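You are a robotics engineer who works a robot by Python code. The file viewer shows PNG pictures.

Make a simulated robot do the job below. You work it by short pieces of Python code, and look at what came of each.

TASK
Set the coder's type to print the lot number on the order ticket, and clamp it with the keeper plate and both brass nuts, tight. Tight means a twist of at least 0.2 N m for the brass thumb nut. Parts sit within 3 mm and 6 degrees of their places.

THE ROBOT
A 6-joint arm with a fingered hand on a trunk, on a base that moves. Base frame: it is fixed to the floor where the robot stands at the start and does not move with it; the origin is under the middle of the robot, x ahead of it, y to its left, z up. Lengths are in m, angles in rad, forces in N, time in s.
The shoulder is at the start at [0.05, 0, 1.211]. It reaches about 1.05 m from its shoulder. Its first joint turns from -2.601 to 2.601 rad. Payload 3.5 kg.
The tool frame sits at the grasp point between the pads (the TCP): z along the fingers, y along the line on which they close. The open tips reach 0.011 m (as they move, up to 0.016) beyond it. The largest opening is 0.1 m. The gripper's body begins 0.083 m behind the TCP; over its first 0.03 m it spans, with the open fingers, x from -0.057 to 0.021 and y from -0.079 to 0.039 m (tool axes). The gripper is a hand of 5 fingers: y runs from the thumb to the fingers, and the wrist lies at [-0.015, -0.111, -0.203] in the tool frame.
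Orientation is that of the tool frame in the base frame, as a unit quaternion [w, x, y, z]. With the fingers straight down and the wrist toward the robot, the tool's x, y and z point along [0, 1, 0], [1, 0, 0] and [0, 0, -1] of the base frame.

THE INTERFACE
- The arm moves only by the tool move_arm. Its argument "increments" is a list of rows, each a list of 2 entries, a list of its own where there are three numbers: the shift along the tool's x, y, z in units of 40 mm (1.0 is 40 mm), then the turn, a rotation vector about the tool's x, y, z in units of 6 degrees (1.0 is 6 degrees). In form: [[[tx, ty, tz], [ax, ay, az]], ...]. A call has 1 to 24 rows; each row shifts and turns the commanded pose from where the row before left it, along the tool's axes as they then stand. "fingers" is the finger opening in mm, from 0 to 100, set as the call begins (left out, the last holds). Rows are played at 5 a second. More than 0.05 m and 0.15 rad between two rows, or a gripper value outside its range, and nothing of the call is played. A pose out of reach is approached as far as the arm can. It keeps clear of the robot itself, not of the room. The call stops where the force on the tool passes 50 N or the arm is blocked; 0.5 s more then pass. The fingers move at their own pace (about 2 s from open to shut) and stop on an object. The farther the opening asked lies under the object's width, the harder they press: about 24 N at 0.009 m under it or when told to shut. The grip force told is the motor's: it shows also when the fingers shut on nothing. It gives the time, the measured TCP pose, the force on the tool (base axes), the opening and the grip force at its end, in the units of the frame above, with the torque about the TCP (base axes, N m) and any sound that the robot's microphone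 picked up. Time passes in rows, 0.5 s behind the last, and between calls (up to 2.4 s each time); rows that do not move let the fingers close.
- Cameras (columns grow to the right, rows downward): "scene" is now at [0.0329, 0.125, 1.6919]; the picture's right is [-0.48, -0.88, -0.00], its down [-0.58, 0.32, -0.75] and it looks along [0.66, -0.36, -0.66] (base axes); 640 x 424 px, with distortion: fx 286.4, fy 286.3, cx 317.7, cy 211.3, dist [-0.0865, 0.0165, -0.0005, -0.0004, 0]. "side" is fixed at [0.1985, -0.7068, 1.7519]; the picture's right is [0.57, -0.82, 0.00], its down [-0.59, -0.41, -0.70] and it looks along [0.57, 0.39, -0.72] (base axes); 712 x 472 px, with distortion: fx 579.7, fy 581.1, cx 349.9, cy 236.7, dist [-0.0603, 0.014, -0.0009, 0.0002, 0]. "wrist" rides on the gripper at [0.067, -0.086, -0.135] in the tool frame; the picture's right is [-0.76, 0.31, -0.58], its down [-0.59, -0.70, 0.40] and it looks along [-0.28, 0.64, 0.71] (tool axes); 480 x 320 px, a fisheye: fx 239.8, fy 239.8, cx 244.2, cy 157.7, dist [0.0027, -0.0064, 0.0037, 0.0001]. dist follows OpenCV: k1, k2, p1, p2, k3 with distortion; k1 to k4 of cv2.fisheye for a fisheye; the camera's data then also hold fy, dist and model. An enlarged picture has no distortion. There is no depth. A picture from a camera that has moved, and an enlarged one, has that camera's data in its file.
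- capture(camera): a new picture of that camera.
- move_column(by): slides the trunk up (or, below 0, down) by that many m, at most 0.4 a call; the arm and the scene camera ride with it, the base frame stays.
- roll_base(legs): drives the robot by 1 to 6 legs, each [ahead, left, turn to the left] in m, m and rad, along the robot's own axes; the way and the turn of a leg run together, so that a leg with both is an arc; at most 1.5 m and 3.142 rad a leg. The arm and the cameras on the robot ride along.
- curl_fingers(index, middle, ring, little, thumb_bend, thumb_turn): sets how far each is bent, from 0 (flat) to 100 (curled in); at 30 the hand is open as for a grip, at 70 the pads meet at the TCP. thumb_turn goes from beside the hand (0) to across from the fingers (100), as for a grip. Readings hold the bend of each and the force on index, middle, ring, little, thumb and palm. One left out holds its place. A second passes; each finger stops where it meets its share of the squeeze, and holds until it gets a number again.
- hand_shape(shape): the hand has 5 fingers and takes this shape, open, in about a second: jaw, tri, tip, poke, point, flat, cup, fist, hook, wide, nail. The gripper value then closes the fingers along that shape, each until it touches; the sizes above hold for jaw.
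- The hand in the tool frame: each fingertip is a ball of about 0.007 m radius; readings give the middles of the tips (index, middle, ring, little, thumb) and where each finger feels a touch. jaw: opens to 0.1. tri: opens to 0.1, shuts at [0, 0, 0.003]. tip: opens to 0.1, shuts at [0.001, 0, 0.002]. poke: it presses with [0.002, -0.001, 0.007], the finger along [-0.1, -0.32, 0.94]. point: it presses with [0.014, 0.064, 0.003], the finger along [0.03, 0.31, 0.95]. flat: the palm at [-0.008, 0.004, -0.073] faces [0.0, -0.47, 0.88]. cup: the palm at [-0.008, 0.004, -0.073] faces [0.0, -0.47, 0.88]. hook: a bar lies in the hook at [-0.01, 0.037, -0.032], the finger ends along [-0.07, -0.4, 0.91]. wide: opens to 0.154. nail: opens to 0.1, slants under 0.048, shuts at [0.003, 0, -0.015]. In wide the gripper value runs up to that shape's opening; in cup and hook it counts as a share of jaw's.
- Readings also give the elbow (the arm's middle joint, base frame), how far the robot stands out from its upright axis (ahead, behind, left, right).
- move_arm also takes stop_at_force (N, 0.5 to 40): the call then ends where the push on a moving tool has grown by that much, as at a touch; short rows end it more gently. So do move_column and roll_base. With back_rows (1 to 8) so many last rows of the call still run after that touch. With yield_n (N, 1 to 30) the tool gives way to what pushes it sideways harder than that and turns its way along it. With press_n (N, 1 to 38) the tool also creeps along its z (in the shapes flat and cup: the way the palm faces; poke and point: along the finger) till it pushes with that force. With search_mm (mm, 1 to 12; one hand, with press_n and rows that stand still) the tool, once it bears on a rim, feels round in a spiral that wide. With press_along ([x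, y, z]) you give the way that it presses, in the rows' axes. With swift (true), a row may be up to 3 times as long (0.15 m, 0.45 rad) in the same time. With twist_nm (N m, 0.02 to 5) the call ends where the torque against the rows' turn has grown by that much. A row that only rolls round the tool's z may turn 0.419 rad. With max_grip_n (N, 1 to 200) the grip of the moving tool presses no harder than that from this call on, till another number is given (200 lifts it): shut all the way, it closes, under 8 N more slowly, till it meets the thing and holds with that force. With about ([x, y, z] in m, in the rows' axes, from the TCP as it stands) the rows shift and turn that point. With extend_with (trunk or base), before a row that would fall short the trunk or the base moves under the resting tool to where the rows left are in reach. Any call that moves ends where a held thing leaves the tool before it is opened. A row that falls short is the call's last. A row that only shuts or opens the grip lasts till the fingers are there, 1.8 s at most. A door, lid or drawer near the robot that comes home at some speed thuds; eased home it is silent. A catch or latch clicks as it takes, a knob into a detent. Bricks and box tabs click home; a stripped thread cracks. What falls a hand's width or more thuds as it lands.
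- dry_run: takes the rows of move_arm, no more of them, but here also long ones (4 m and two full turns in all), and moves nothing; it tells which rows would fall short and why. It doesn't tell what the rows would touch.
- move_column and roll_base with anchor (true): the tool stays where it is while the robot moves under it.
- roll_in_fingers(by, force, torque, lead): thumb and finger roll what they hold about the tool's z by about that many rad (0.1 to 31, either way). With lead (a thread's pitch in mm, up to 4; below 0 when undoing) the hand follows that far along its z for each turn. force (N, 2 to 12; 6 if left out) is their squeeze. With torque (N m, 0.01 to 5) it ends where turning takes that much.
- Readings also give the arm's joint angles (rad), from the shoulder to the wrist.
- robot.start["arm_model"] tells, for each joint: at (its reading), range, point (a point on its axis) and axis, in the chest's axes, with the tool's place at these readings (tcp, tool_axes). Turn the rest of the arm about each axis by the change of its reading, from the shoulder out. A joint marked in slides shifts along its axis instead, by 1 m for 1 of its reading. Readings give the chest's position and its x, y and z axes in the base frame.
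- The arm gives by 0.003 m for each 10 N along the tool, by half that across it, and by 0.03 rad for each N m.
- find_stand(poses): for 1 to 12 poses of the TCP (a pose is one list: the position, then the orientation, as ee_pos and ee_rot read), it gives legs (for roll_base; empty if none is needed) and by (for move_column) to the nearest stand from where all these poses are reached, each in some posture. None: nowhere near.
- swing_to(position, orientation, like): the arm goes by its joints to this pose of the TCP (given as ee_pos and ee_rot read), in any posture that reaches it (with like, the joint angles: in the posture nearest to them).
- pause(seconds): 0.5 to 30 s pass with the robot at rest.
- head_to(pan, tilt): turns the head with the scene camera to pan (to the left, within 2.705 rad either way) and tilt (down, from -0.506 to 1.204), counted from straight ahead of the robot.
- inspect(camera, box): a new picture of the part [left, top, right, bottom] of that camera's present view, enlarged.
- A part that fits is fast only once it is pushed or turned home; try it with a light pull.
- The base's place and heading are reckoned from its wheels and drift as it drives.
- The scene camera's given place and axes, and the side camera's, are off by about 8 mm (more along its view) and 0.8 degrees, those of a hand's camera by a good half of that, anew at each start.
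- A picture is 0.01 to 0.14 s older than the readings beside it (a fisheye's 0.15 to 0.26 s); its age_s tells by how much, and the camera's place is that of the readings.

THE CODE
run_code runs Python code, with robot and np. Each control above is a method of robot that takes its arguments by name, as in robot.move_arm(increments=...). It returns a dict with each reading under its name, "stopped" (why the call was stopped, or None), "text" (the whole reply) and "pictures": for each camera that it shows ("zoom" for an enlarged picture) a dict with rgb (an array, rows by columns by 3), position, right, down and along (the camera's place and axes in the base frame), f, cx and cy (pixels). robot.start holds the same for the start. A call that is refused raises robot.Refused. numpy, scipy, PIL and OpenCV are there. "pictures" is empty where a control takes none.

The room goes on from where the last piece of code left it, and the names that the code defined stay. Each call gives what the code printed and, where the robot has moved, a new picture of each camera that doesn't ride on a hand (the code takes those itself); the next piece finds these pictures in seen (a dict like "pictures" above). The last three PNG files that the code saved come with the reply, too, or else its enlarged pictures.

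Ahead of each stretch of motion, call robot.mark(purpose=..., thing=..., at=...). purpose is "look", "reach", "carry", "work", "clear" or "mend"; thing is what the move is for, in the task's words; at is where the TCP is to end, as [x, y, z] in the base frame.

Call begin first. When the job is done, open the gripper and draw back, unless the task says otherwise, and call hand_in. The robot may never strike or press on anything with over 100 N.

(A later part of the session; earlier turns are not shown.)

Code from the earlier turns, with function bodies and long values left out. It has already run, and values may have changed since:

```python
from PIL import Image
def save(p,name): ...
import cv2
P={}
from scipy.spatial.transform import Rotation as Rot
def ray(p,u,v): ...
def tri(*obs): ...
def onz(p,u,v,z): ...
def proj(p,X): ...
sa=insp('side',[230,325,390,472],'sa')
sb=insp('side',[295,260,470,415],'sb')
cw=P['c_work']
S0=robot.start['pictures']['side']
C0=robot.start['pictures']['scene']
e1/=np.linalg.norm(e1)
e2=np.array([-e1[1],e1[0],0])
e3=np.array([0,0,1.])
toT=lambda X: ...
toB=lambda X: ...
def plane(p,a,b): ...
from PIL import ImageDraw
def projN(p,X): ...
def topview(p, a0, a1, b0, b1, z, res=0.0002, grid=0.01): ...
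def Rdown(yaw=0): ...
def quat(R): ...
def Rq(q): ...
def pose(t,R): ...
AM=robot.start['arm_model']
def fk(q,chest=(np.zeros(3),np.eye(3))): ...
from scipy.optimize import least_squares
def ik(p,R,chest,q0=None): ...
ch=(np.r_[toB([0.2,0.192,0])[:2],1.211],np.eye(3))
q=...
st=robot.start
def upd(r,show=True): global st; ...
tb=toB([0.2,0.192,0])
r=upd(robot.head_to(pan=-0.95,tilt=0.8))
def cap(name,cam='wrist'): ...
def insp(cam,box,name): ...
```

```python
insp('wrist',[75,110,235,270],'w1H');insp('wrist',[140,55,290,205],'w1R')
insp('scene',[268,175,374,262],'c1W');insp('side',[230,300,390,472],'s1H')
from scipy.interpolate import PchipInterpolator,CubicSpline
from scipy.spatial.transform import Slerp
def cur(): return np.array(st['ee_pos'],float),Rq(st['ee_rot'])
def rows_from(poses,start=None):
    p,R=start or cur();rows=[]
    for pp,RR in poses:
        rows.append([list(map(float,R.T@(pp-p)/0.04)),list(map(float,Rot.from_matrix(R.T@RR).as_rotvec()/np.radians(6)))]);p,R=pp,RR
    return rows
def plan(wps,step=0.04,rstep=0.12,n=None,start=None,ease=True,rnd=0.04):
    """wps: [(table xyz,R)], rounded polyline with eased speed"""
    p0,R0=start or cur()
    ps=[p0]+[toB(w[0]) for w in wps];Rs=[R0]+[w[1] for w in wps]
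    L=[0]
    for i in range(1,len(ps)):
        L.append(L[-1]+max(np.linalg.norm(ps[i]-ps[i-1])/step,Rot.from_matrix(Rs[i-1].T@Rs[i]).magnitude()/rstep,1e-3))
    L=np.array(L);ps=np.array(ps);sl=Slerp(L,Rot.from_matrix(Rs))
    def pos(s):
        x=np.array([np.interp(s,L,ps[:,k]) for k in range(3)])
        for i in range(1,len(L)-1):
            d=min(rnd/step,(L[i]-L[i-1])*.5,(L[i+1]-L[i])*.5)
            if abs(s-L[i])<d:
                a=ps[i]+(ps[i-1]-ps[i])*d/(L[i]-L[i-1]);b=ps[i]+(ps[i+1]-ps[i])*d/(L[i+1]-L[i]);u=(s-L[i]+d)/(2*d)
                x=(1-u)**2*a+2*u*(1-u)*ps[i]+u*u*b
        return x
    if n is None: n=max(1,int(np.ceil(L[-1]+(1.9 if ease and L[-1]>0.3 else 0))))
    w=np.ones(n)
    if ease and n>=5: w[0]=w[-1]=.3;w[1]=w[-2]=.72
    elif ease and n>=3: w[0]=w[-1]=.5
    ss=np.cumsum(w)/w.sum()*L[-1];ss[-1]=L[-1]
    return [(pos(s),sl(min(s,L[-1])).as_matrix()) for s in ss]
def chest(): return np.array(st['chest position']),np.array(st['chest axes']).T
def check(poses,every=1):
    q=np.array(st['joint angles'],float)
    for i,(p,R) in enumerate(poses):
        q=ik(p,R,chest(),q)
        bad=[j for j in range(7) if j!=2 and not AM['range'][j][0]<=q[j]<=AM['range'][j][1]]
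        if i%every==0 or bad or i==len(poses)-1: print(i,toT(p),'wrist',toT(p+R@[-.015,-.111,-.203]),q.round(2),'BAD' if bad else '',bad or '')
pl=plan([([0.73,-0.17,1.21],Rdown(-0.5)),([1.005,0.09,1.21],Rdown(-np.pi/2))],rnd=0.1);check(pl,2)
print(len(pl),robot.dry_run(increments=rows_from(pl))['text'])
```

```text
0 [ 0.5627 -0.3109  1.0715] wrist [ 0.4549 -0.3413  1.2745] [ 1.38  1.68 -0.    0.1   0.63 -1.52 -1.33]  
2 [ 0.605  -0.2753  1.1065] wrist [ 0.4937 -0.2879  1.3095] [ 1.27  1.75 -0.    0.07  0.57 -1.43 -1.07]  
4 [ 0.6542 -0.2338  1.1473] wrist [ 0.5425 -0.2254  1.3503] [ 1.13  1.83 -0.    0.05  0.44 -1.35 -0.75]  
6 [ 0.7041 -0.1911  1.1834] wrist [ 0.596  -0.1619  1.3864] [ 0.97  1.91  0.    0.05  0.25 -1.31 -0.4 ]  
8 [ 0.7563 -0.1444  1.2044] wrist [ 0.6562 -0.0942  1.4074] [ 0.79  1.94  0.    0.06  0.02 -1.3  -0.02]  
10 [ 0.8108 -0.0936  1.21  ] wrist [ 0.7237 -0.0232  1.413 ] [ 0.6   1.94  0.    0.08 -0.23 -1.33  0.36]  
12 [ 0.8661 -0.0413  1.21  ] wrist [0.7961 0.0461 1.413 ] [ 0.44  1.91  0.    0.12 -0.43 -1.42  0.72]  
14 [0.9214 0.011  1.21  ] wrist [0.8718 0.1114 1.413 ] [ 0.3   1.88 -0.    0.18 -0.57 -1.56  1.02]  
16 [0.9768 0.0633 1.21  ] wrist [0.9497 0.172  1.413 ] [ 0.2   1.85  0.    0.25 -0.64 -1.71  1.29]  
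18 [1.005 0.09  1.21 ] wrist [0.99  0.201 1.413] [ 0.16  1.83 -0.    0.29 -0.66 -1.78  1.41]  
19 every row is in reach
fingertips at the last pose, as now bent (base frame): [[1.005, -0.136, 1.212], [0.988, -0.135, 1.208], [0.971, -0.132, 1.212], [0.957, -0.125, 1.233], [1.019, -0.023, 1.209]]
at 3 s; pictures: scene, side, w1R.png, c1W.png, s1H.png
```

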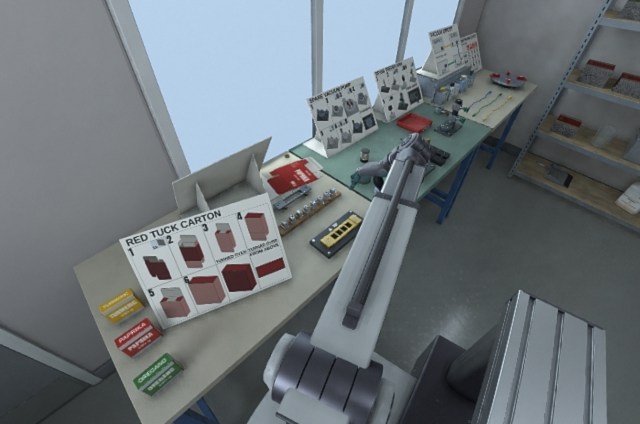

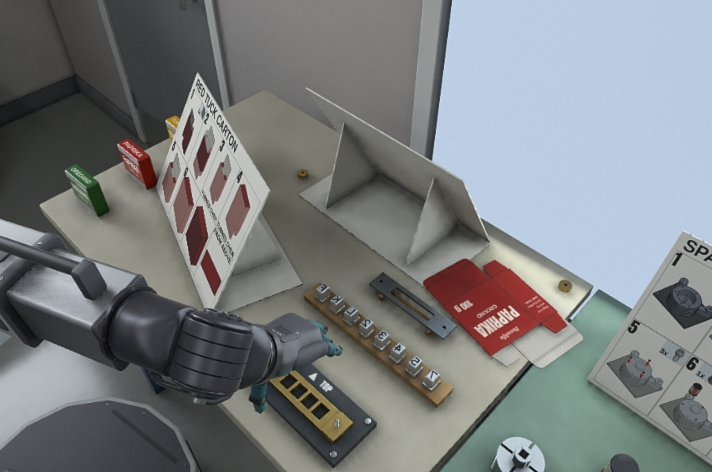

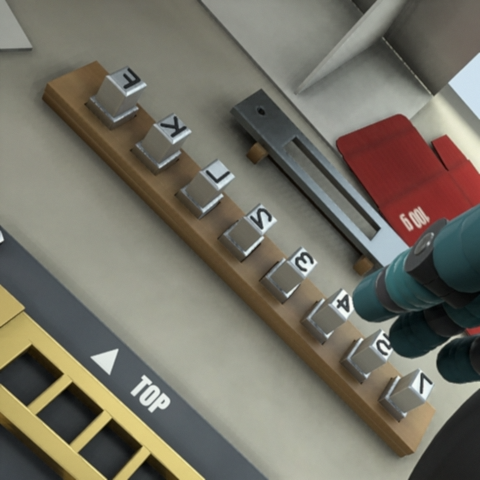

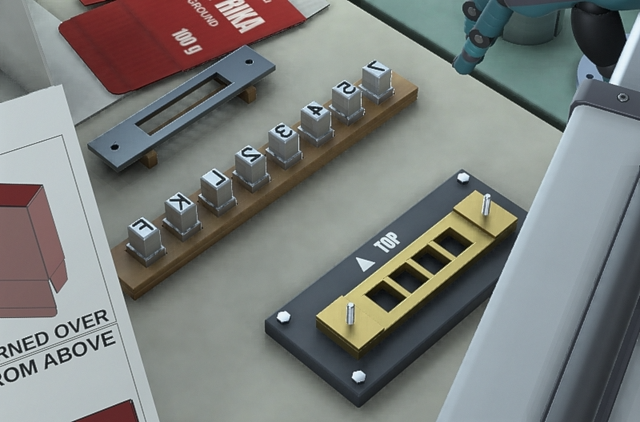

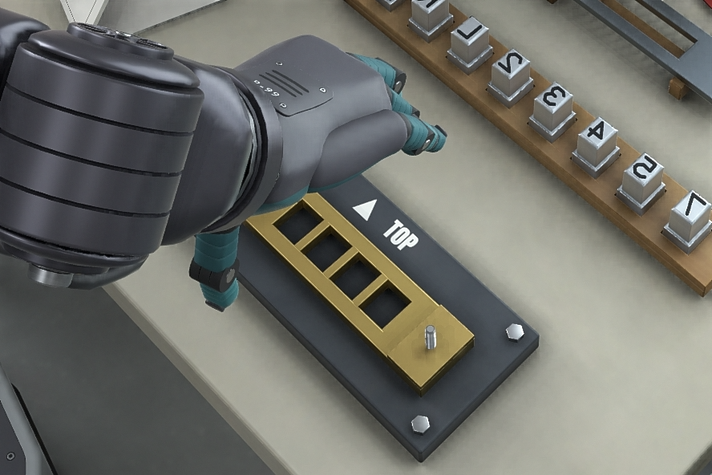

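```python
pl=plan([([0.73,-0.17,1.21],Rdown(-0.5)),([1.02,0.085,1.20],Rdown(-np.pi/2))],rnd=0.1)
r=upd(robot.move_arm(increments=rows_from(pl)));print(r['joint angles'],r['pictures'].keys())
cap('w2')
```

```text
t 7.6 T [1.0224 0.0845 1.201 ] yaw -90.31 tilt [-0.11 -0.01] F [-0.4 -0.1  0.1] Tq [-0.005 -0.031 -0.02 ] open 0.0999 grip 0.0 stop None
[0.171, 1.82, 0.0, 0.302, -0.661, -1.772, 1.417] dict_keys([])
at 8 s; pictures: scene, side, w2.png
```

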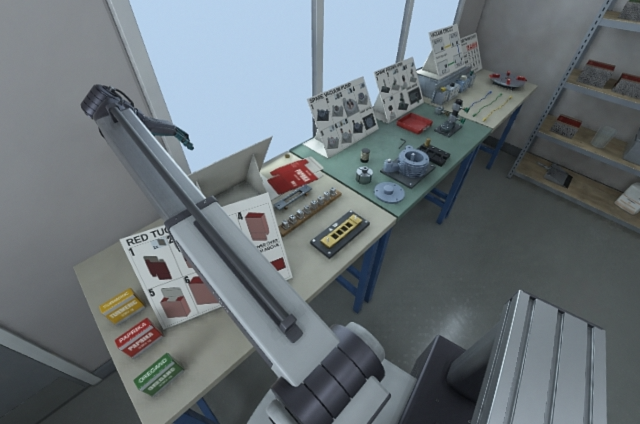

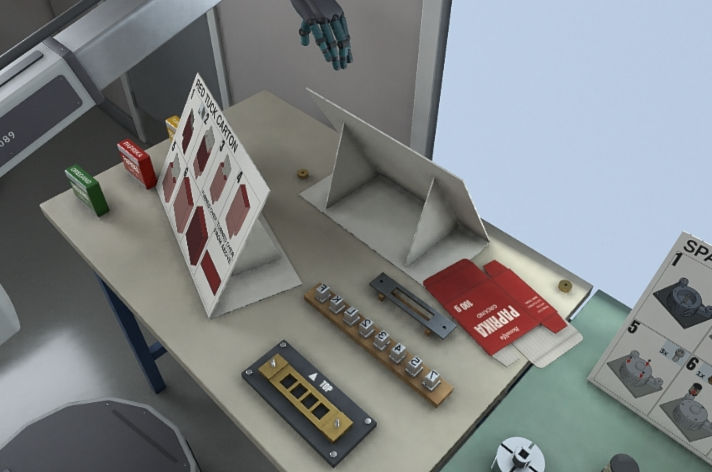

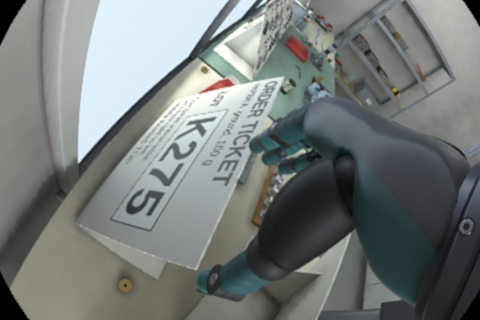

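```python
z1=insp('wrist',[75,65,290,280],'w2T');z2=insp('wrist',[100,85,220,205],'w2T2')
insp('wrist',[85,245,165,320],'w2nL');insp('wrist',[170,35,250,115],'w2nR')
insp('scene',[268,175,374,262],'c2W');insp('scene',[300,205,375,262],'c2H');insp('scene',[255,140,340,215],'c2B')
insp('side',[265,0,383,79],'s2hand');insp('side',[245,135,363,214],'s_nL')
def boardview(p):
    o=toB([1.004,-0.285,1.115]);ux=e2;dn=toB([0.149,0,-0.267]);dn/=np.linalg.norm(dn)
    uu,vv=np.meshgrid(np.arange(0,0.44,0.0005),np.arange(0,0.33,0.0005))
    uv=projN(p,o+uu[...,None]*ux+vv[...,None]*dn).astype(np.float32)
    return Image.fromarray(cv2.remap(np.asarray(p['rgb']).astype(np.uint8),uv[...,0],uv[...,1],cv2.INTER_CUBIC))
save(P['w2nL'],'c.png');boardview(z1).save('a.png');boardview(z2).save('b.png')
```

```text
at 8 s; pictures: c.png, a.png, b.png
```

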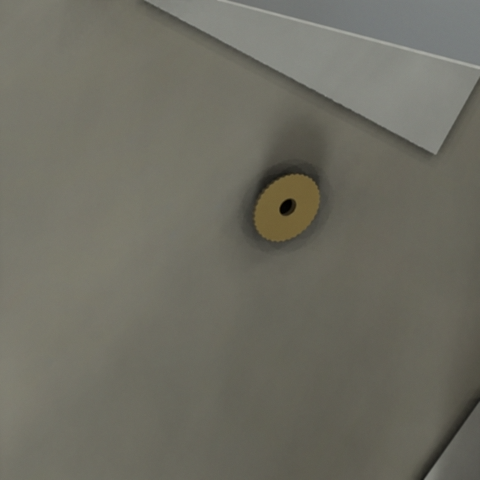

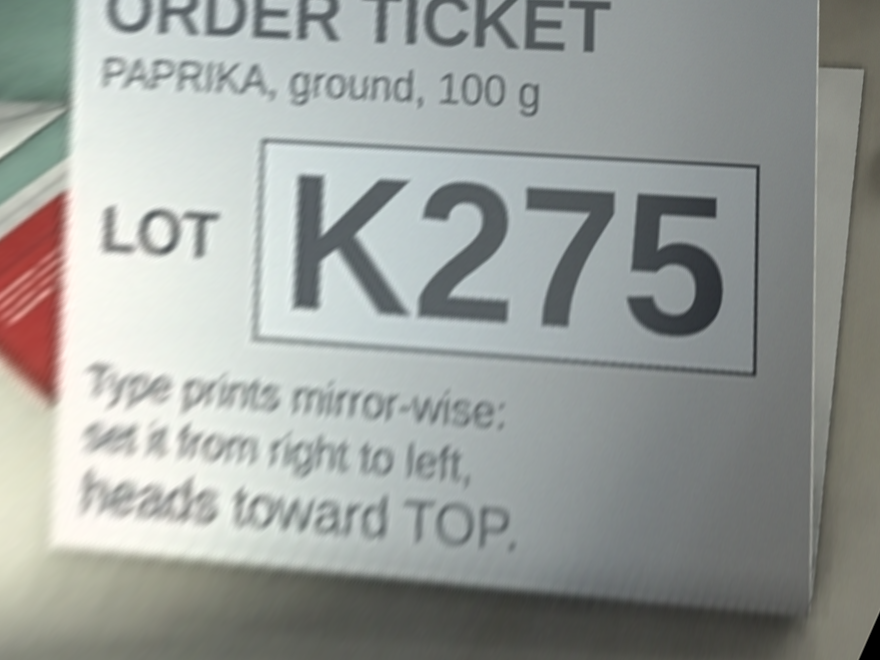

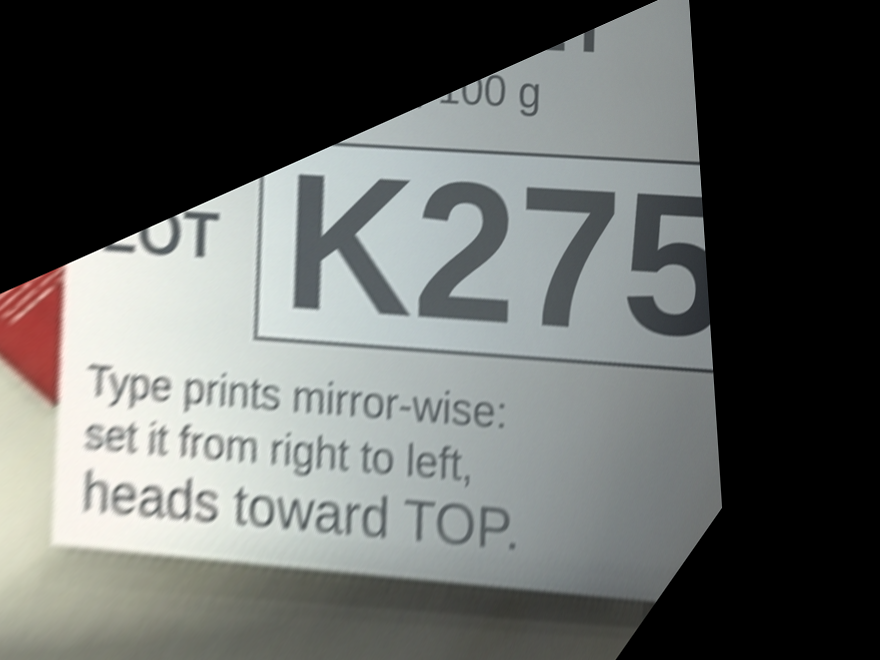

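```python
def big(name,s=2,out=None):
    im=Image.fromarray(np.asarray(P[name]['rgb']).astype(np.uint8));im=im.resize((im.width*s,im.height*s),Image.BICUBIC);im.save(out or name+'_b.png')
big('w1H');big('w1R');big('c2W')
for n in ['w1H','w1R','i_wH','w2nL','c2W','c2H']: print(n,{k:v for k,v in P[n].items() if k not in('rgb','ee')})
```

```text
w1H {'position': array([ 0.4075, -0.3396,  1.2023]), 'right': array([ 0.3031, -0.7584,  0.577 ]), 'down': array([-0.7037, -0.5864, -0.4011]), 'along': array([ 0.6426, -0.2845, -0.7115]), 'f': 530.7, 'cx': 500.2, 'cy': 138.7, 'age_s': 0.245, 'cam': 'wrist'}
w1R {'position': array([ 0.4075, -0.3396,  1.2023]), 'right': array([ 0.3031, -0.7584,  0.577 ]), 'down': array([-0.7037, -0.5864, -0.4011]), 'along': array([ 0.6426, -0.2845, -0.7115]), 'f': 681.3, 'cx': 339.1, 'cy': 334.0, 'age_s': 0.245, 'cam': 'wrist'}
i_wH {'position': array([ 0.18  , -0.4927,  1.201 ]), 'right': array([ 0.3064, -0.7583,  0.5754]), 'down': array([-0.7037, -0.5875, -0.3996]), 'along': array([ 0.6411, -0.2825, -0.7136]), 'f': 641.8, 'cx': 491.3, 'cy': 563.4, 'age_s': 0.244}
w2nL {'position': array([ 1.1009, -0.0172,  1.3359]), 'right': array([-0.7962, -0.1725,  0.5799]), 'down': array([-0.4606,  0.7944, -0.396 ]), 'along': array([-0.3923, -0.5824, -0.712 ]), 'f': 779.6, 'cx': 760.1, 'cy': -302.3, 'age_s': 0.221, 'cam': 'wrist'}
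c2W {'position': array([0.2369, 0.2523, 1.6853]), 'right': array([-0.8154, -0.5789,  0.    ]), 'down': array([-0.4142,  0.5834, -0.6986]), 'along': array([ 0.4045, -0.5697, -0.7155]), 'f': 1382.6, 'cx': 303.9, 'cy': 176.0, 'age_s': 0.107, 'cam': 'scene'}
c2H {'position': array([0.2369, 0.2523, 1.6853]), 'right': array([-0.8154, -0.5789,  0.    ]), 'down': array([-0.4142,  0.5834, -0.6986]), 'along': array([ 0.4045, -0.5697, -0.7155]), 'f': 2108.4, 'cx': 173.1, 'cy': 46.7, 'age_s': 0.107, 'cam': 'scene'}
at 8 s; pictures: w1H_b.png, w1R_b.png, c2W_b.png
```

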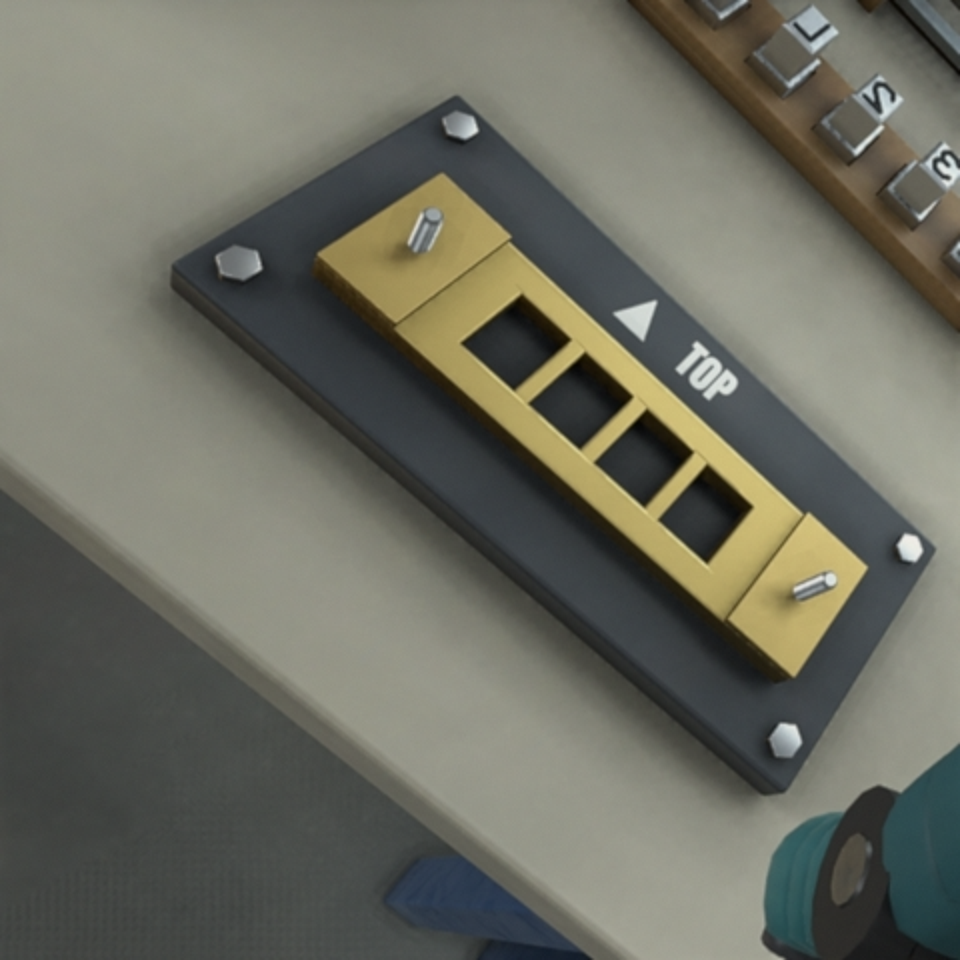

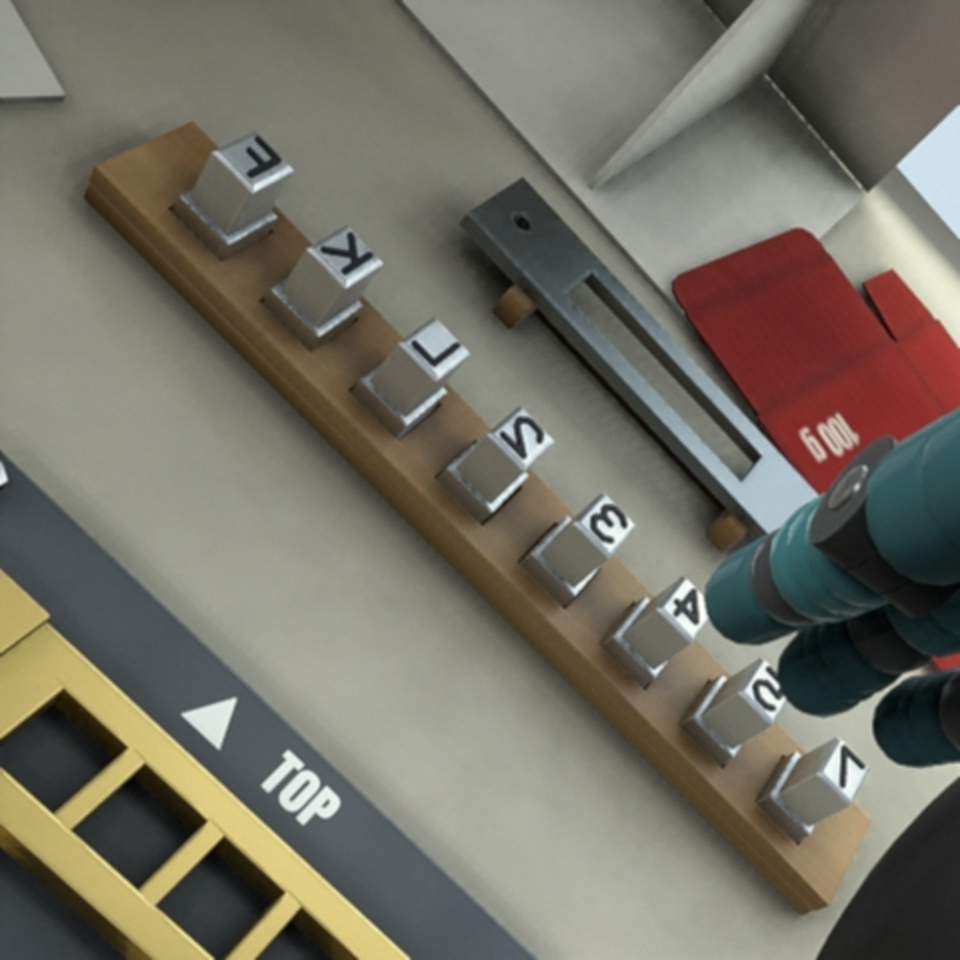

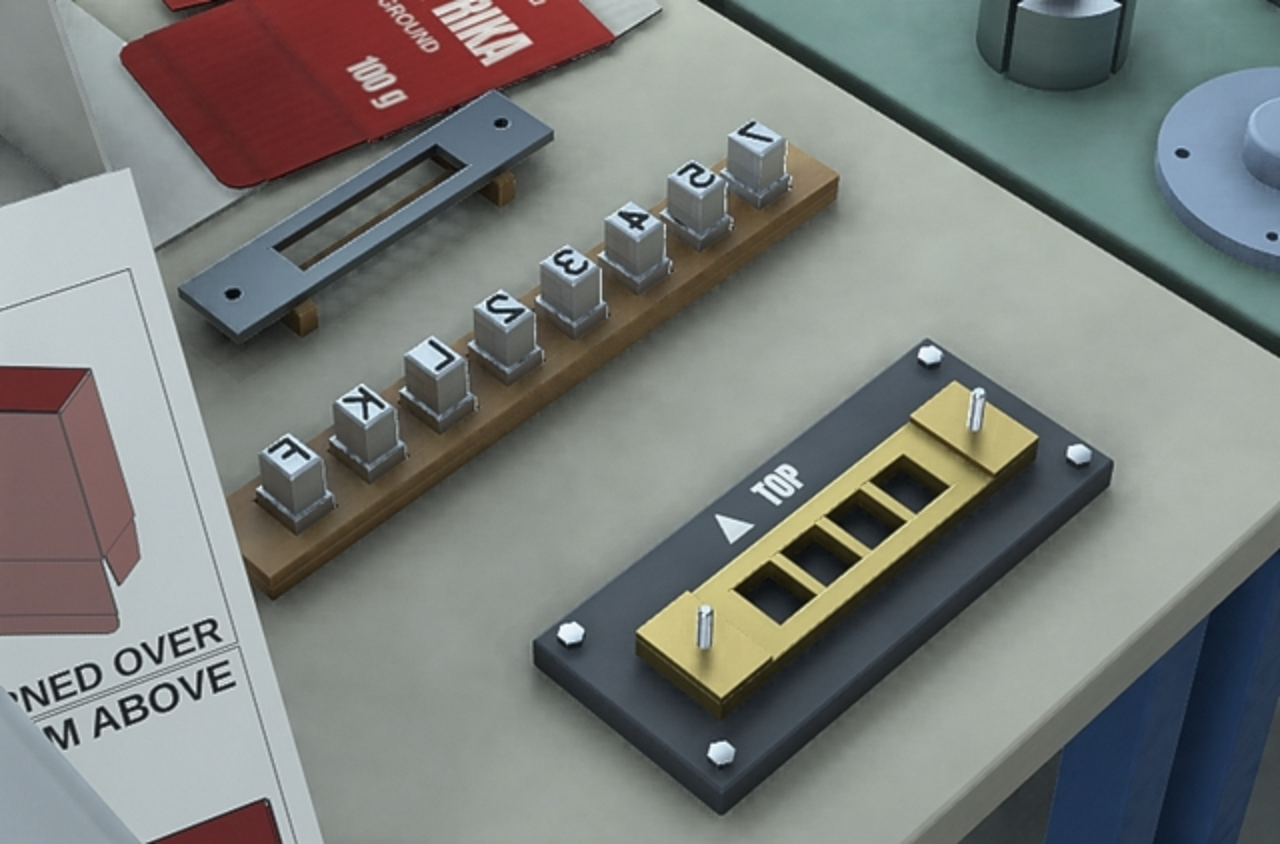

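```python
OBS={}  # view -> {pt:(u,v)}
META={} # view -> (cam, stand, shot)
def add(view,cam,stand,shot,d,s=1):
    META[view]=(cam,stand,shot);OBS.setdefault(view,{}).update({k:((u+.5)/s-.5,(v+.5)/s-.5) for k,(u,v) in d.items()})
add('sa','side',0,'S',dict(bFL=(272,62),bNL=(162,150),bFR=(541,307),bNR=(431,415),TA=(380,152),TL=(352,164),TR=(370,178),s0FL=(295,153),s0NL=(261,183),s3FR=(421,271),s3NR=(389,304),pLFL=(256,90),pLNL=(192,141),pRFR=(494,315),pRNR=(432,374),stL=(237,111),stR=(443,304)))
add('w1H','wrist',1,'w1',dict(bFL=(460,125),bNL=(240,262),bFR=(910,547),bNR=(786,739),TA=(657,298),TL=(612,316),TR=(642,342),s0FL=(522,294),s0NL=(461,344),s3FR=(753,508),s3NR=(708,563),pLFL=(442,172),pLNL=(317,258),pRFR=(868,568),pRNR=(794,676),stL=(433,216),stR=(830,579)),2)
add('c2W','scene',1,'c2',dict(bFL=(571,632),bNL=(721,751),bFR=(930,354),bNR=(1078,453),TA=(716,513),TL=(730,545),TR=(754,526),s0FL=(734,590),s0NL=(780,625),s3FR=(904,455),s3NR=(949,486),pLFL=(636,632),pLNL=(722,697),pRFR=(956,381),pRNR=(1038,438),stL=(705,610),stR=(978,393),kL=(233,294),kR=(501,123),kFL=(179,289),kNL=(238,334),kFR=(494,90),kNR=(554,129),tK=(362,403),t2=(504,308),t5=(696,175),t7=(756,135),tF=(290,452)),2)
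add('w1R','wrist',1,'w1',dict(tF=(255,163),tK=(347,256),t2=(521,437),t7=(841,769),kL=(521,221),kNL=(465,218),kFL=(524,178),TA=(237,697),TL=(181,715),TR=(220,749),s0FL=(64,690)),2)
add('sb','side',0,'S',dict(tF=(174,84),tK=(217,120),t2=(305,191),t5=(453,306),t7=(509,349),kL=(350,64),kR=(543,205),kFL=(356,37),kNL=(314,69),kFR=(582,199),kNR=(542,238)))
add('i_wH','wrist',0,'w0',dict(bNL=(79,148),bFR=(388,357),bNR=(324,399),s0FL=(200,198),s0NL=(177,207),s3FR=(311,308),s3NR=(292,322),stL=(165,133),stR=(344,323),TA=(267,227),pLNL=(113,148),pRFR=(364,346),pRNR=(328,373)))
add('i_wR','wrist',0,'w0',dict(kL=(185,150),kR=(306,289),nR=(454,311),bFR=(189,401),bNR=(121,446),stR=(143,365)))
add('c_work','scene',0,'c0',dict(bFL=(234,291),bNL=(269,360),bFR=(450,233),bNR=(494,297),stL=(284,298),stR=(453,252),tF=(153,182),t7=(415,119),kL=(173,115),kR=(317,83)))
add('i_cB','scene',0,'c0',dict(nR=(504,126),BTL=(33,92),BTR=(423,31),kL=(381,283),kR=(509,255)))
add('s_board','side',0,'S',dict(nL=(114,188),BTL=(121,36),BTR=(404,203)))
add('s_nR','side',0,'S',dict(nR=(356,218)))
add('w2nL','wrist',1,'w2',dict(nL=(288,207)))
big('w2T');save(P['w2nR'],'a.png');save(P['c2B'],'b.png')
```

```text
at 8 s; pictures: w2T_b.png, a.png, b.png
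```

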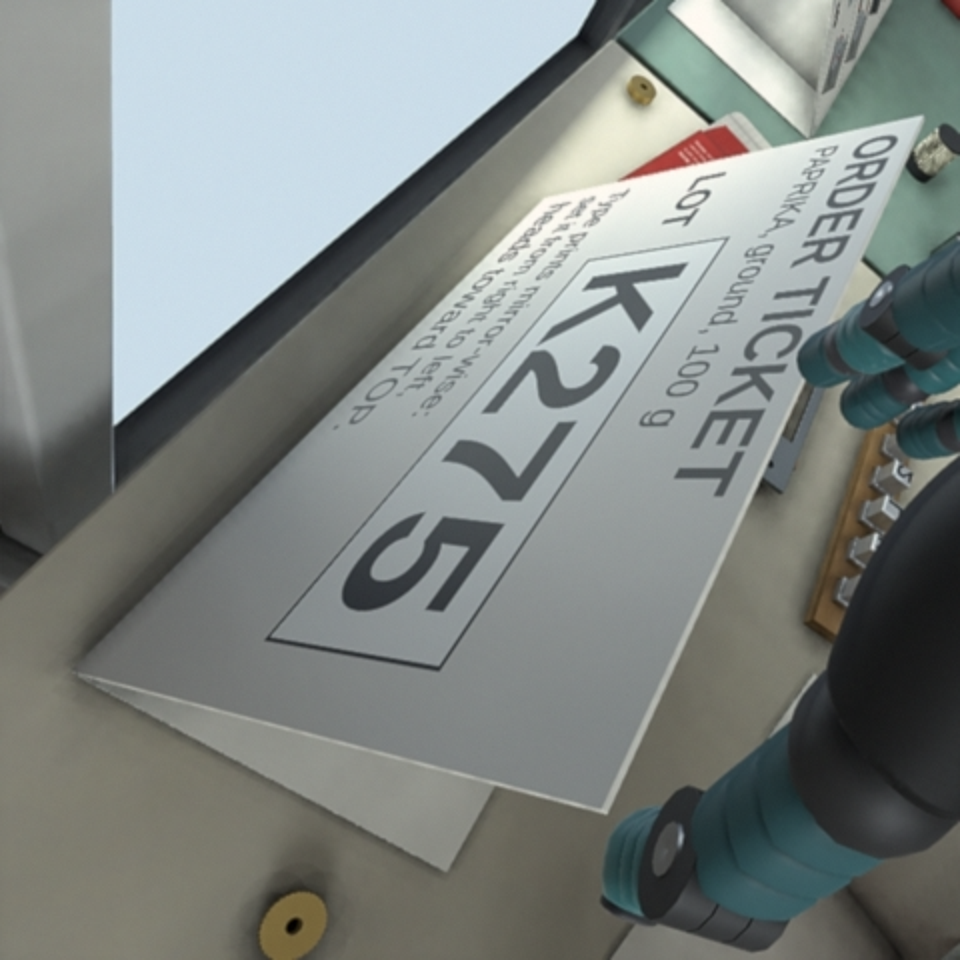

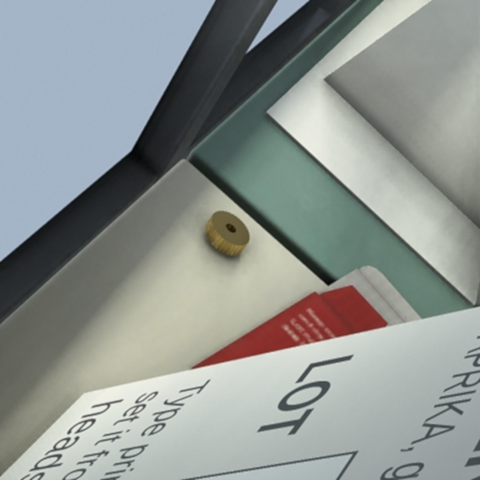

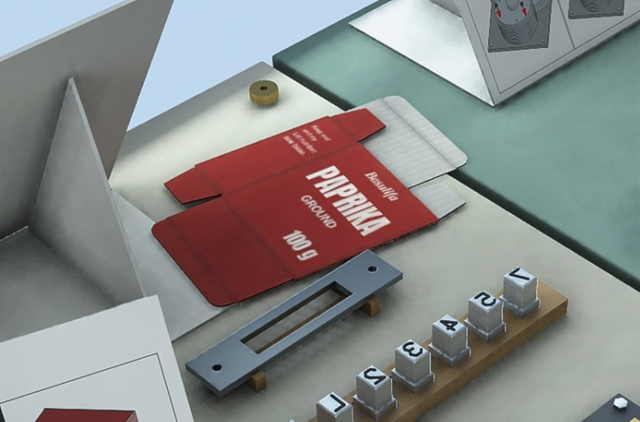

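```python
add('w2T','wrist',1,'w2',dict(nL=(294,926),nR=(644,87),BTL=(606,811),BTR=(923,116),kFL=(782,491)),2)
add('w2nR','wrist',1,'w2',dict(nR=(231,228)))
add('c2B','scene',1,'c2',dict(nR=(263,88),kL=(217,367),kR=(372,269),kFL=(186,364),kNR=(403,274),t7=(519,276),t5=(485,298),t2=(374,376)))
BASEXY={0:np.array([0,0,0.]),1:np.array([0.229,0.155,0])}
REF=1
def corr(p,cam,stand,shot,C):
    """camera data corrected; world = odometry frame of stand REF"""
    Rc=np.stack([p['right'],p['down'],p['along']],1).astype(float);U,_,V=np.linalg.svd(Rc);Rc=U@V;o=np.array(p['position'],float)
    d=C['cam'][cam];o=o+Rc@d[:3];Rc=Rc@Rot.from_rotvec(d[3:]).as_matrix()
    if shot in C['shot']:
        d=C['shot'][shot];o=o+d[:3];Rc=Rot.from_rotvec(d[3:]).as_matrix()@Rc
    if cam!='side' and stand in C['stand']:
        d=C['stand'][stand];Rz=Rot.from_rotvec([0,0,d[2]]).as_matrix();b=BASEXY[stand];o=b+Rz@(o-b)+[d[0],d[1],0];Rc=Rz@Rc
    q=dict(p);q.update(position=o,right=Rc[:,0],down=Rc[:,1],along=Rc[:,2]);return q
def BA(verbose=True):
    global CAL,PT
    names=sorted({k for v in OBS.values() for k in v});names=[k for k in names if len({META[v][2] for v in OBS if k in OBS[v]})>=2]
    shots=sorted({m[2] for m in META.values() if m[0]!='side'});stands=sorted({m[1] for m in META.values() if m[0]!='side'}-{REF})
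    X0=np.array([tri(*[(P[v],*OBS[v][k]) for v in OBS if k in OBS[v]])[0] for k in names])
    def unpack(x):
        C={'cam':{c:x[6*i:6*i+6] for i,c in enumerate(['wrist','scene','side'])}};j=18
        C['shot']={s:x[j+6*i:j+6*i+6] for i,s in enumerate(shots)};j+=6*len(shots)
        C['stand']={s:x[j+3*i:j+3*i+3] for i,s in enumerate(stands)};j+=3*len(stands)
        return C,dict(zip(names,x[j:].reshape(-1,3)))
    sig=np.r_[[.003]*3+[.006]*3,[.006]*3+[.01]*3,[.006]*3+[.01]*3,np.tile([.0003]*3+[.001]*3,len(shots)),np.tile([.008,.008,.01],len(stands))]
    def res(x,det=False):
        C,X=unpack(x);out=[];D={}
        for v in OBS:
            ks=[k for k in OBS[v] if k in X]
            if not ks: continue
            e=projN(corr(P[v],*META[v],C),np.array([X[k] for k in ks]))-np.array([OBS[v][k] for k in ks]);out.append(e.ravel()/0.8);D[v]=dict(zip(ks,e))
        if det: return D
        return np.r_[np.concatenate(out),x[:len(sig)]/sig]
    s=least_squares(res,np.r_[np.zeros(len(sig)),X0.ravel()],loss='soft_l1',f_scale=2,x_scale=1e-3)
    CAL,PT=unpack(s.x);cov=np.linalg.inv(s.jac.T@s.jac);sd=np.sqrt(np.diag(cov));Cs,Xs=unpack(sd)
    if verbose:
        for c in CAL['cam']: print(c,CAL['cam'][c],'sd',Cs['cam'][c])
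        print(CAL['stand']);print({k:(v*1000).round(1) for k,v in CAL['shot'].items()})
        for v,d in res(s.x,True).items(): print(v,'rms %.2f'%np.sqrt(np.mean(np.array(list(d.values()))**2)),{k:e.round(1) for k,e in d.items() if np.abs(e).max()>2})
        for k in names: print(k,toT(PT[k]),(Xs[k]*1000).round(1))
BA()
```

```text
wrist [ 0.0005  0.0003  0.0029  0.0069  0.0043 -0.0012] sd [0.0021 0.0017 0.0022 0.0025 0.0028 0.0023]
scene [ 0.0051 -0.0043 -0.0064 -0.0002  0.006   0.0038] sd [0.0028 0.0032 0.0034 0.0031 0.0025 0.0025]
side [-0.     -0.0051  0.0066 -0.0028  0.0009  0.0025] sd [0.003  0.0034 0.003  0.0031 0.0026 0.0025]
{0: array([-0.0021, -0.0018, -0.0003])}
{'c0': array([ 0. ,  0. ,  0. ,  0.1, -0.4,  0.1]), 'c2': array([-0.1, -0. ,  0. ,  0.1,  0.4, -0.2]), 'w0': array([-0.1, -0. ,  0.1, -0.2, -1. ,  0.2]), 'w1': array([ 0.1,  0. , -0. , -0. ,  0. ,  0.1]), 'w2': array([-0. , -0. , -0.1,  0.6, -0.3, -0.2])}
sa rms 0.60 {'pRFR': array([-0.2, -2.2])}
w1H rms 0.48 {}
c2W rms 0.44 {}
w1R rms 0.62 {}
sb rms 0.54 {}
i_wH rms 1.02 {'s0FL': array([ 3.7, -0.1]), 's3NR': array([-2.3, -0.6])}
i_wR rms 0.51 {}
c_work rms 0.48 {}
i_cB rms 0.34 {}
s_board rms 0.38 {}
s_nR rms 0.26 {}
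w2nL rms 0.05 {}
w2T rms 6.71 {'kFL': array([-16.3, -13.6])}
w2nR rms 0.35 {}
c2B rms 0.44 {}
BTL [0.9984 0.1199 1.1177] [1.4 1.3 3.3]
BTR [ 0.9864 -0.2789  1.1166] [1.1 0.9 3.4]
TA [ 0.6568 -0.2526  0.8715] [1.3 1.  3.3]
TL [ 0.6425 -0.2462  0.8688] [1.3 1.1 3.3]
TR [ 0.6429 -0.2595  0.8691] [1.3 1.1 3.3]
bFL [ 0.6532 -0.1691  0.874 ] [1.3 1.1 3.3]
bFR [ 0.6512 -0.377   0.8736] [1.3 1.1 3.3]
bNL [ 0.5752 -0.1687  0.8742] [1.4 1.2 3.2]
bNR [ 0.5734 -0.3762  0.8735] [1.5 1.2 3.2]
kFL [ 0.9028 -0.1838  0.8739] [1.2 0.9 3.6]
kFR [ 0.903  -0.3674  0.8722] [1.2 0.8 3.8]
kL [ 0.8838 -0.197   0.874 ] [1.1 0.8 3.6]
kNL [ 0.8644 -0.1832  0.8729] [1.2 0.9 3.6]
kNR [ 0.8636 -0.3672  0.8721] [1.1 0.8 3.6]
kR [ 0.8832 -0.3531  0.8724] [1.1 0.8 3.6]
nL [1.0098 0.1646 0.8654] [1.5 1.8 4.4]
nR [ 1.1381 -0.4623  0.8631] [1.3 1.  4.2]
pLFL [ 0.6316 -0.1811  0.8827] [1.4 1.1 3.3]
pLNL [ 0.5867 -0.1813  0.8838] [1.4 1.2 3.2]
pRFR [ 0.6288 -0.3651  0.8831] [1.4 1.1 3.3]
pRNR [ 0.5861 -0.365   0.8812] [1.5 1.2 3.2]
s0FL [ 0.6214 -0.2237  0.8787] [1.4 1.1 3.2]
s0NL [ 0.5975 -0.224   0.8779] [1.4 1.2 3.2]
s3FR [ 0.6199 -0.322   0.8802] [1.4 1.1 3.3]
s3NR [ 0.5971 -0.3227  0.8785] [1.4 1.1 3.2]
stL [ 0.609  -0.1949  0.9034] [1.4 1.1 3.2]
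stR [ 0.6078 -0.3506  0.9029] [1.4 1.1 3.2]
t2 [ 0.7779 -0.2551  0.8979] [1.1 0.9 3.4]
t5 [ 0.777  -0.3681  0.8996] [1.1 0.9 3.4]
t7 [ 0.7783 -0.4066  0.8965] [1.2 0.9 3.5]
tF [ 0.7807 -0.1414  0.8965] [1.2 1.  3.4]
tK [ 0.7803 -0.1795  0.8964] [1.2 0.9 3.4]
at 8 s; pictures: none, as the robot has not moved
```

```python
del OBS['w2T']['kFL'];BA()
def cp(v): return corr(P[v],*META[v],CAL)
Sc=corr(S0,'side',0,'S',CAL);Cc=corr(C0,'scene',0,'c0',CAL)
TK={n:toT(tri((Sc,*a),(Cc,*b))[0]) for n,(a,b) in dict(TL=((197,73),(174,192)),TR=((270,190),(298,191)),BR=((209,317),(299,276)),tblNL=((41,205),(134,346)),tblFL=((265,91),(151,208))).items()};print(TK)
def quadpts(a,b,c,d,n=25):
    u=np.linspace(0,1,n)[:,None,None];v=np.linspace(0,1,n)[None,:,None];a,b,c,d=map(np.array,(a,b,c,d))
    return ((1-u)*(1-v)*a+u*(1-v)*b+u*v*c+(1-u)*v*d).reshape(-1,3)
BTL,BTR=toT(PT['BTL']),toT(PT['BTR'])
OBST={'tuck':quadpts(TK['TL'],TK['TR'],TK['BR'],TK['BR']+TK['TL']-TK['TR']),'ticket':quadpts(BTL,BTR,BTR+[0.15,0,-0.262],BTL+[0.15,0,-0.262]),
 'wall':quadpts([1.26,.6,.85],[1.26,-1,.85],[1.26,-1,1.5],[1.26,.6,1.5],40)}
def segd(X,a,b):
    t=np.clip((X-a)@(b-a)/max((b-a)@(b-a),1e-12),0,1);return np.linalg.norm(X-(a+t[:,None]*(b-a)),axis=1).min()
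def clear(poses,sh=None):
    c,Rc=chest();sh=toT(c+Rc@[0.052,0,0]) if sh is None else np.array(sh);out={}
    for i,(p,R) in enumerate(poses):
        T=lambda v:toT(p+R@np.array(v));w=T([-.015,-.111,-.203])
        for n,(a,b,r) in dict(arm=(sh,w,.07),wrist=(w,T([-.015,-.06,-.135]),.06),palm=(T([-.015,-.05,-.12]),T([-.015,0.0,-.08]),.048),cam=(T([.067,-.086,-.135]),T([.03,-.09,-.16]),.025),idx=(T([.012,.025,-.07]),T([.006,.055,0]),.013),lit=(T([-.045,.025,-.07]),T([-.043,.053,-.02]),.013),thumb=(T([0,-.04,-.08]),T([0,-.058,0]),.015)).items():
            for o,X in OBST.items():
                d=segd(X,a,b)-r
                if d<out.get((n,o),(9,))[0]: out[(n,o)]=(round(float(d),3),i)
    print('clearance',sorted([(v,k) for k,v in out.items()])[:5])
pl=plan([([0.83,-0.19,1.2],Rdown(-0.95)),([0.75,-0.25,1.04],Rdown(-0.5))],rnd=0.08);check(pl,4);clear(pl)
pl2=plan([([0.78,-0.18,0.93],Rdown(0)),([0.78,-0.18,0.89],Rdown(0))],start=pl[-1]);clear(pl2)
```

```text
wrist [ 0.001   0.0002  0.003   0.0082  0.0067 -0.0023] sd [0.0021 0.0017 0.0022 0.0025 0.0028 0.0023]
scene [ 0.004  -0.0033 -0.006   0.0018  0.007   0.004 ] sd [0.0028 0.0032 0.0034 0.0031 0.0025 0.0025]
side [ 0.0018 -0.0041  0.0067 -0.0014  0.0001  0.0015] sd [0.003  0.0034 0.003  0.0031 0.0026 0.0025]
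{0: array([-0.0023, -0.0022,  0.    ])}
{'c0': array([ 0. ,  0. ,  0. ,  0. , -0.3,  0.1]), 'c2': array([-0.1,  0. ,  0. ,  0.1,  0.3, -0.1]), 'w0': array([-0.1, -0. ,  0.1, -0.1, -0.8,  0.3]), 'w1': array([ 0.1,  0. , -0. ,  0. ,  0.3, -0.1]), 'w2': array([-0. , -0. , -0. ,  0.2, -0.1, -0.1])}
sa rms 0.59 {'pRFR': array([-0.2, -2.1])}
w1H rms 0.48 {}
c2W rms 0.43 {}
w1R rms 0.61 {}
sb rms 0.46 {}
i_wH rms 1.02 {'s0FL': array([ 3.8, -0.1]), 's3NR': array([-2.3, -0.6])}
i_wR rms 0.49 {}
c_work rms 0.45 {}
i_cB rms 0.31 {}
s_board rms 0.35 {}
s_nR rms 0.06 {}
w2nL rms 0.05 {}
w2T rms 0.25 {}
w2nR rms 0.08 {}
c2B rms 0.44 {}
BTL [0.9979 0.1191 1.1192] [1.4 1.3 3.3]
BTR [ 0.9862 -0.2796  1.1183] [1.1 0.9 3.4]
TA [ 0.6578 -0.2534  0.8721] [1.3 1.  3.3]
TL [ 0.6436 -0.247   0.8694] [1.3 1.1 3.3]
TR [ 0.6439 -0.2603  0.8697] [1.3 1.1 3.3]
bFL [ 0.6542 -0.1699  0.8745] [1.3 1.1 3.3]
bFR [ 0.6523 -0.3778  0.8744] [1.3 1.1 3.3]
bNL [ 0.5763 -0.1694  0.8745] [1.4 1.2 3.2]
bNR [ 0.5746 -0.377   0.874 ] [1.5 1.2 3.2]
kFL [ 0.9044 -0.1846  0.8743] [1.1 0.9 3.6]
kFR [ 0.9036 -0.368   0.8737] [1.2 0.8 3.8]
kL [ 0.8845 -0.1977  0.8752] [1.1 0.8 3.6]
kNL [ 0.8651 -0.1839  0.8742] [1.2 0.9 3.6]
kNR [ 0.8643 -0.3679  0.8736] [1.1 0.8 3.7]
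kR [ 0.8838 -0.3537  0.874 ] [1.1 0.8 3.7]
nL [1.0088 0.1631 0.8681] [1.5 1.8 4.4]
nR [ 1.1373 -0.4626  0.866 ] [1.3 1.  4.3]
pLFL [ 0.6327 -0.1818  0.8832] [1.4 1.1 3.3]
pLNL [ 0.5878 -0.1821  0.8841] [1.4 1.2 3.2]
pRFR [ 0.6299 -0.3659  0.8838] [1.4 1.1 3.3]
pRNR [ 0.5873 -0.3658  0.8817] [1.4 1.2 3.3]
s0FL [ 0.6224 -0.2245  0.8792] [1.4 1.1 3.2]
s0NL [ 0.5986 -0.2248  0.8783] [1.4 1.1 3.2]
s3FR [ 0.621  -0.3228  0.8808] [1.4 1.1 3.3]
s3NR [ 0.5982 -0.3235  0.879 ] [1.4 1.1 3.2]
stL [ 0.6101 -0.1956  0.9037] [1.4 1.1 3.2]
stR [ 0.6089 -0.3514  0.9034] [1.4 1.1 3.2]
t2 [ 0.7787 -0.2558  0.8989] [1.1 0.9 3.4]
t5 [ 0.7779 -0.3688  0.9007] [1.1 0.9 3.5]
t7 [ 0.7792 -0.4073  0.8977] [1.2 0.9 3.5]
tF [ 0.7815 -0.1421  0.8974] [1.2 1.  3.4]
tK [ 0.7811 -0.1802  0.8973] [1.2 0.9 3.4]
{'TL': array([0.8801, 0.331 , 1.119 ]), 'TR': array([ 0.7435, -0.0671,  1.12  ]), 'BR': array([ 0.6011, -0.0153,  0.859 ]), 'tblNL': array([0.5196, 0.5337, 0.8484]), 'tblFL': array([1.1984, 0.5314, 0.8462])}
0 [1.0155 0.0746 1.201 ] wrist [0.999  0.1854 1.404 ] [ 0.19  1.82  0.    0.29 -0.66 -1.75  1.39]  
4 [ 0.9297 -0.0478  1.2005] wrist [0.8832 0.0541 1.4035] [ 0.39  1.86  0.    0.19 -0.55 -1.51  0.98]  
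8 [ 0.8396 -0.1723  1.1882] wrist [ 0.7648 -0.0889  1.3912] [ 0.68  1.87  0.    0.13 -0.28 -1.28  0.46]  
12 [ 0.7674 -0.237   1.0748] wrist [ 0.6672 -0.1869  1.2778] [ 0.92  1.69  0.    0.09  0.11 -1.05 -0.18]  
14 [ 0.75 -0.25  1.04] wrist [ 0.6454 -0.2099  1.243 ] [ 0.97  1.63 -0.    0.09  0.22 -1.01 -0.36]  
clearance [((0.067, 1), ('thumb', 'ticket')), ((0.069, 2), ('idx', 'ticket')), ((0.081, 13), ('cam', 'tuck')), ((0.089, 9), ('thumb', 'tuck')), ((0.091, 0), ('lit', 'ticket'))]
clearance [((0.037, 5), ('cam', 'tuck')), ((0.067, 7), ('arm', 'tuck')), ((0.077, 5), ('wrist', 'tuck')), ((0.094, 5), ('palm', 'tuck')), ((0.124, 4), ('thumb', 'tuck'))]
at 8 s; pictures: none, as the robot has not moved
```

```python
robot.mark(purpose='reach',thing='type K',at=list(map(float,toB([0.781,-0.18,0.89]))))
r=upd(robot.hand_shape(shape='tip'));print(r['fingertips'],r['bend'])
pl=plan([([0.83,-0.19,1.2],Rdown(-0.95)),([0.75,-0.25,1.04],Rdown(-0.5))],rnd=0.08)
r=upd(robot.move_arm(increments=rows_from(pl),fingers=40));print(r['fingertips'],r['bend'],r['joint angles'])
cap('w3');big('w3')
```

```text
t 8.5 T [1.0223 0.0843 1.2011] yaw -90.20 tilt [-0.23 -0.02] F [0.9 0.6 0.7] Tq [-0.008 -0.012 -0.02 ] open 0.0997 grip 0.1 stop None
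[[0.0014, 0.0553, -0.0007], [-0.0093, -0.012, -0.0303], [-0.0241, -0.0163, -0.0354], [-0.0345, -0.0141, -0.0421], [-0.0002, -0.0582, 0.003]] [30.0, 90.0, 91.0, 91.0, 29.0, 98.0]
t 12.7 T [ 0.7496 -0.2469  1.0394] yaw -28.48 tilt [0.41 0.01] F [-0.1  0.5  0. ] Tq [ 0.018  0.013 -0.01 ] open 0.0375 grip 0.0 stop None
[[-0.0003, 0.0268, 0.0046], [-0.0076, -0.0112, -0.0323], [-0.0242, -0.0174, -0.0409], [-0.032, -0.0154, -0.0493], [0.0007, -0.0282, 0.0032]] [52.0, 91.0, 93.0, 96.0, 53.0, 100.0] [0.967, 1.625, 0.0, 0.086, 0.218, -1.007, -0.358]
at 13 s; pictures: scene, side, w3.png, w3_b.png
```

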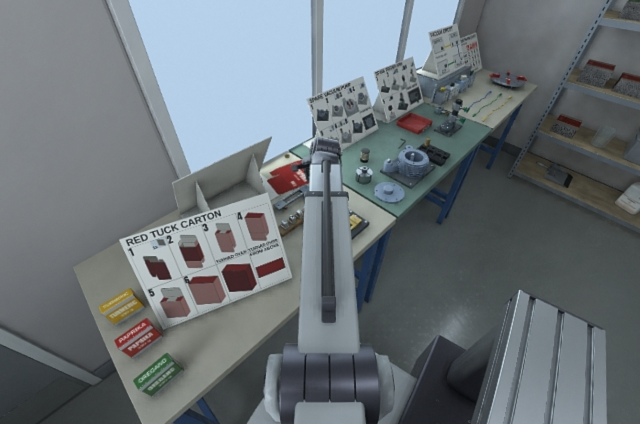

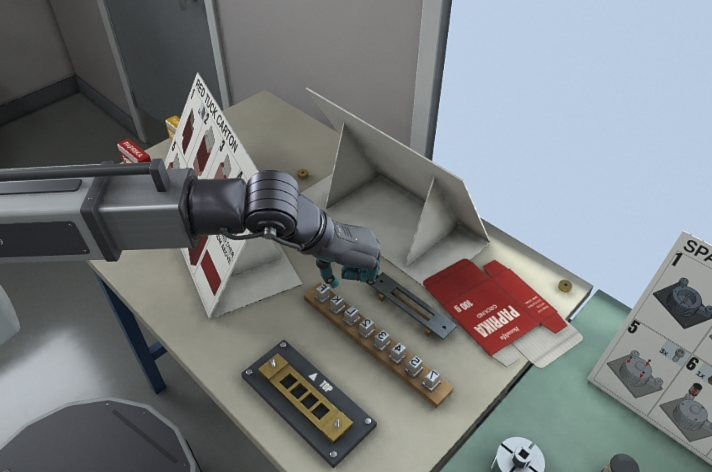

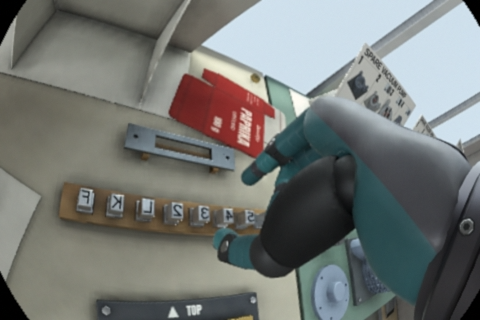

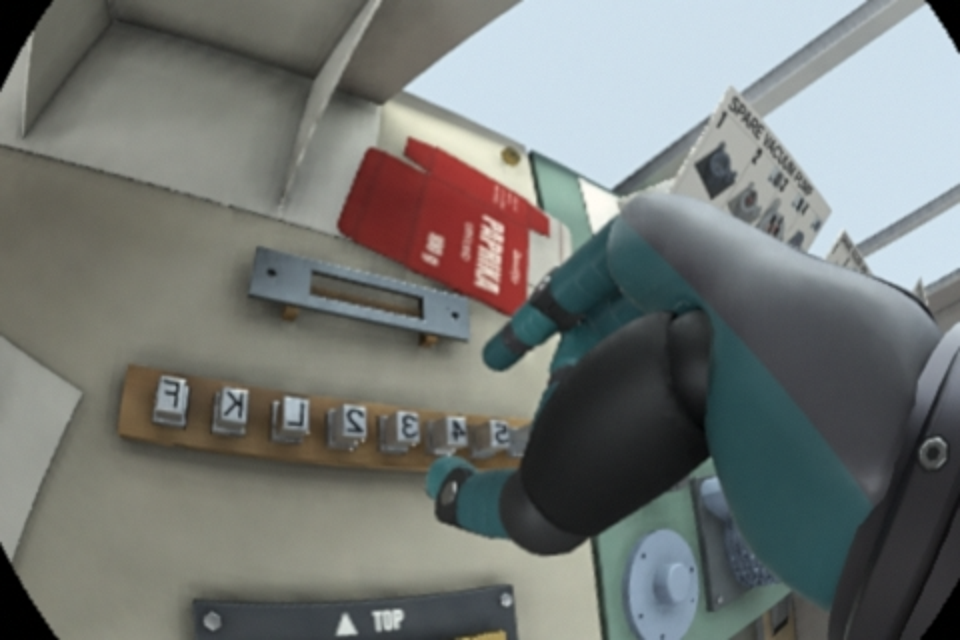

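```python
insp('wrist',[160,60,280,180],'w3N');insp('wrist',[90,240,270,320],'w3B');insp('wrist',[70,110,200,240],'w3R')
big('w3N');big('w3B');big('w3R')
```

```text
at 13 s; pictures: w3N_b.png, w3B_b.png, w3R_b.png
```

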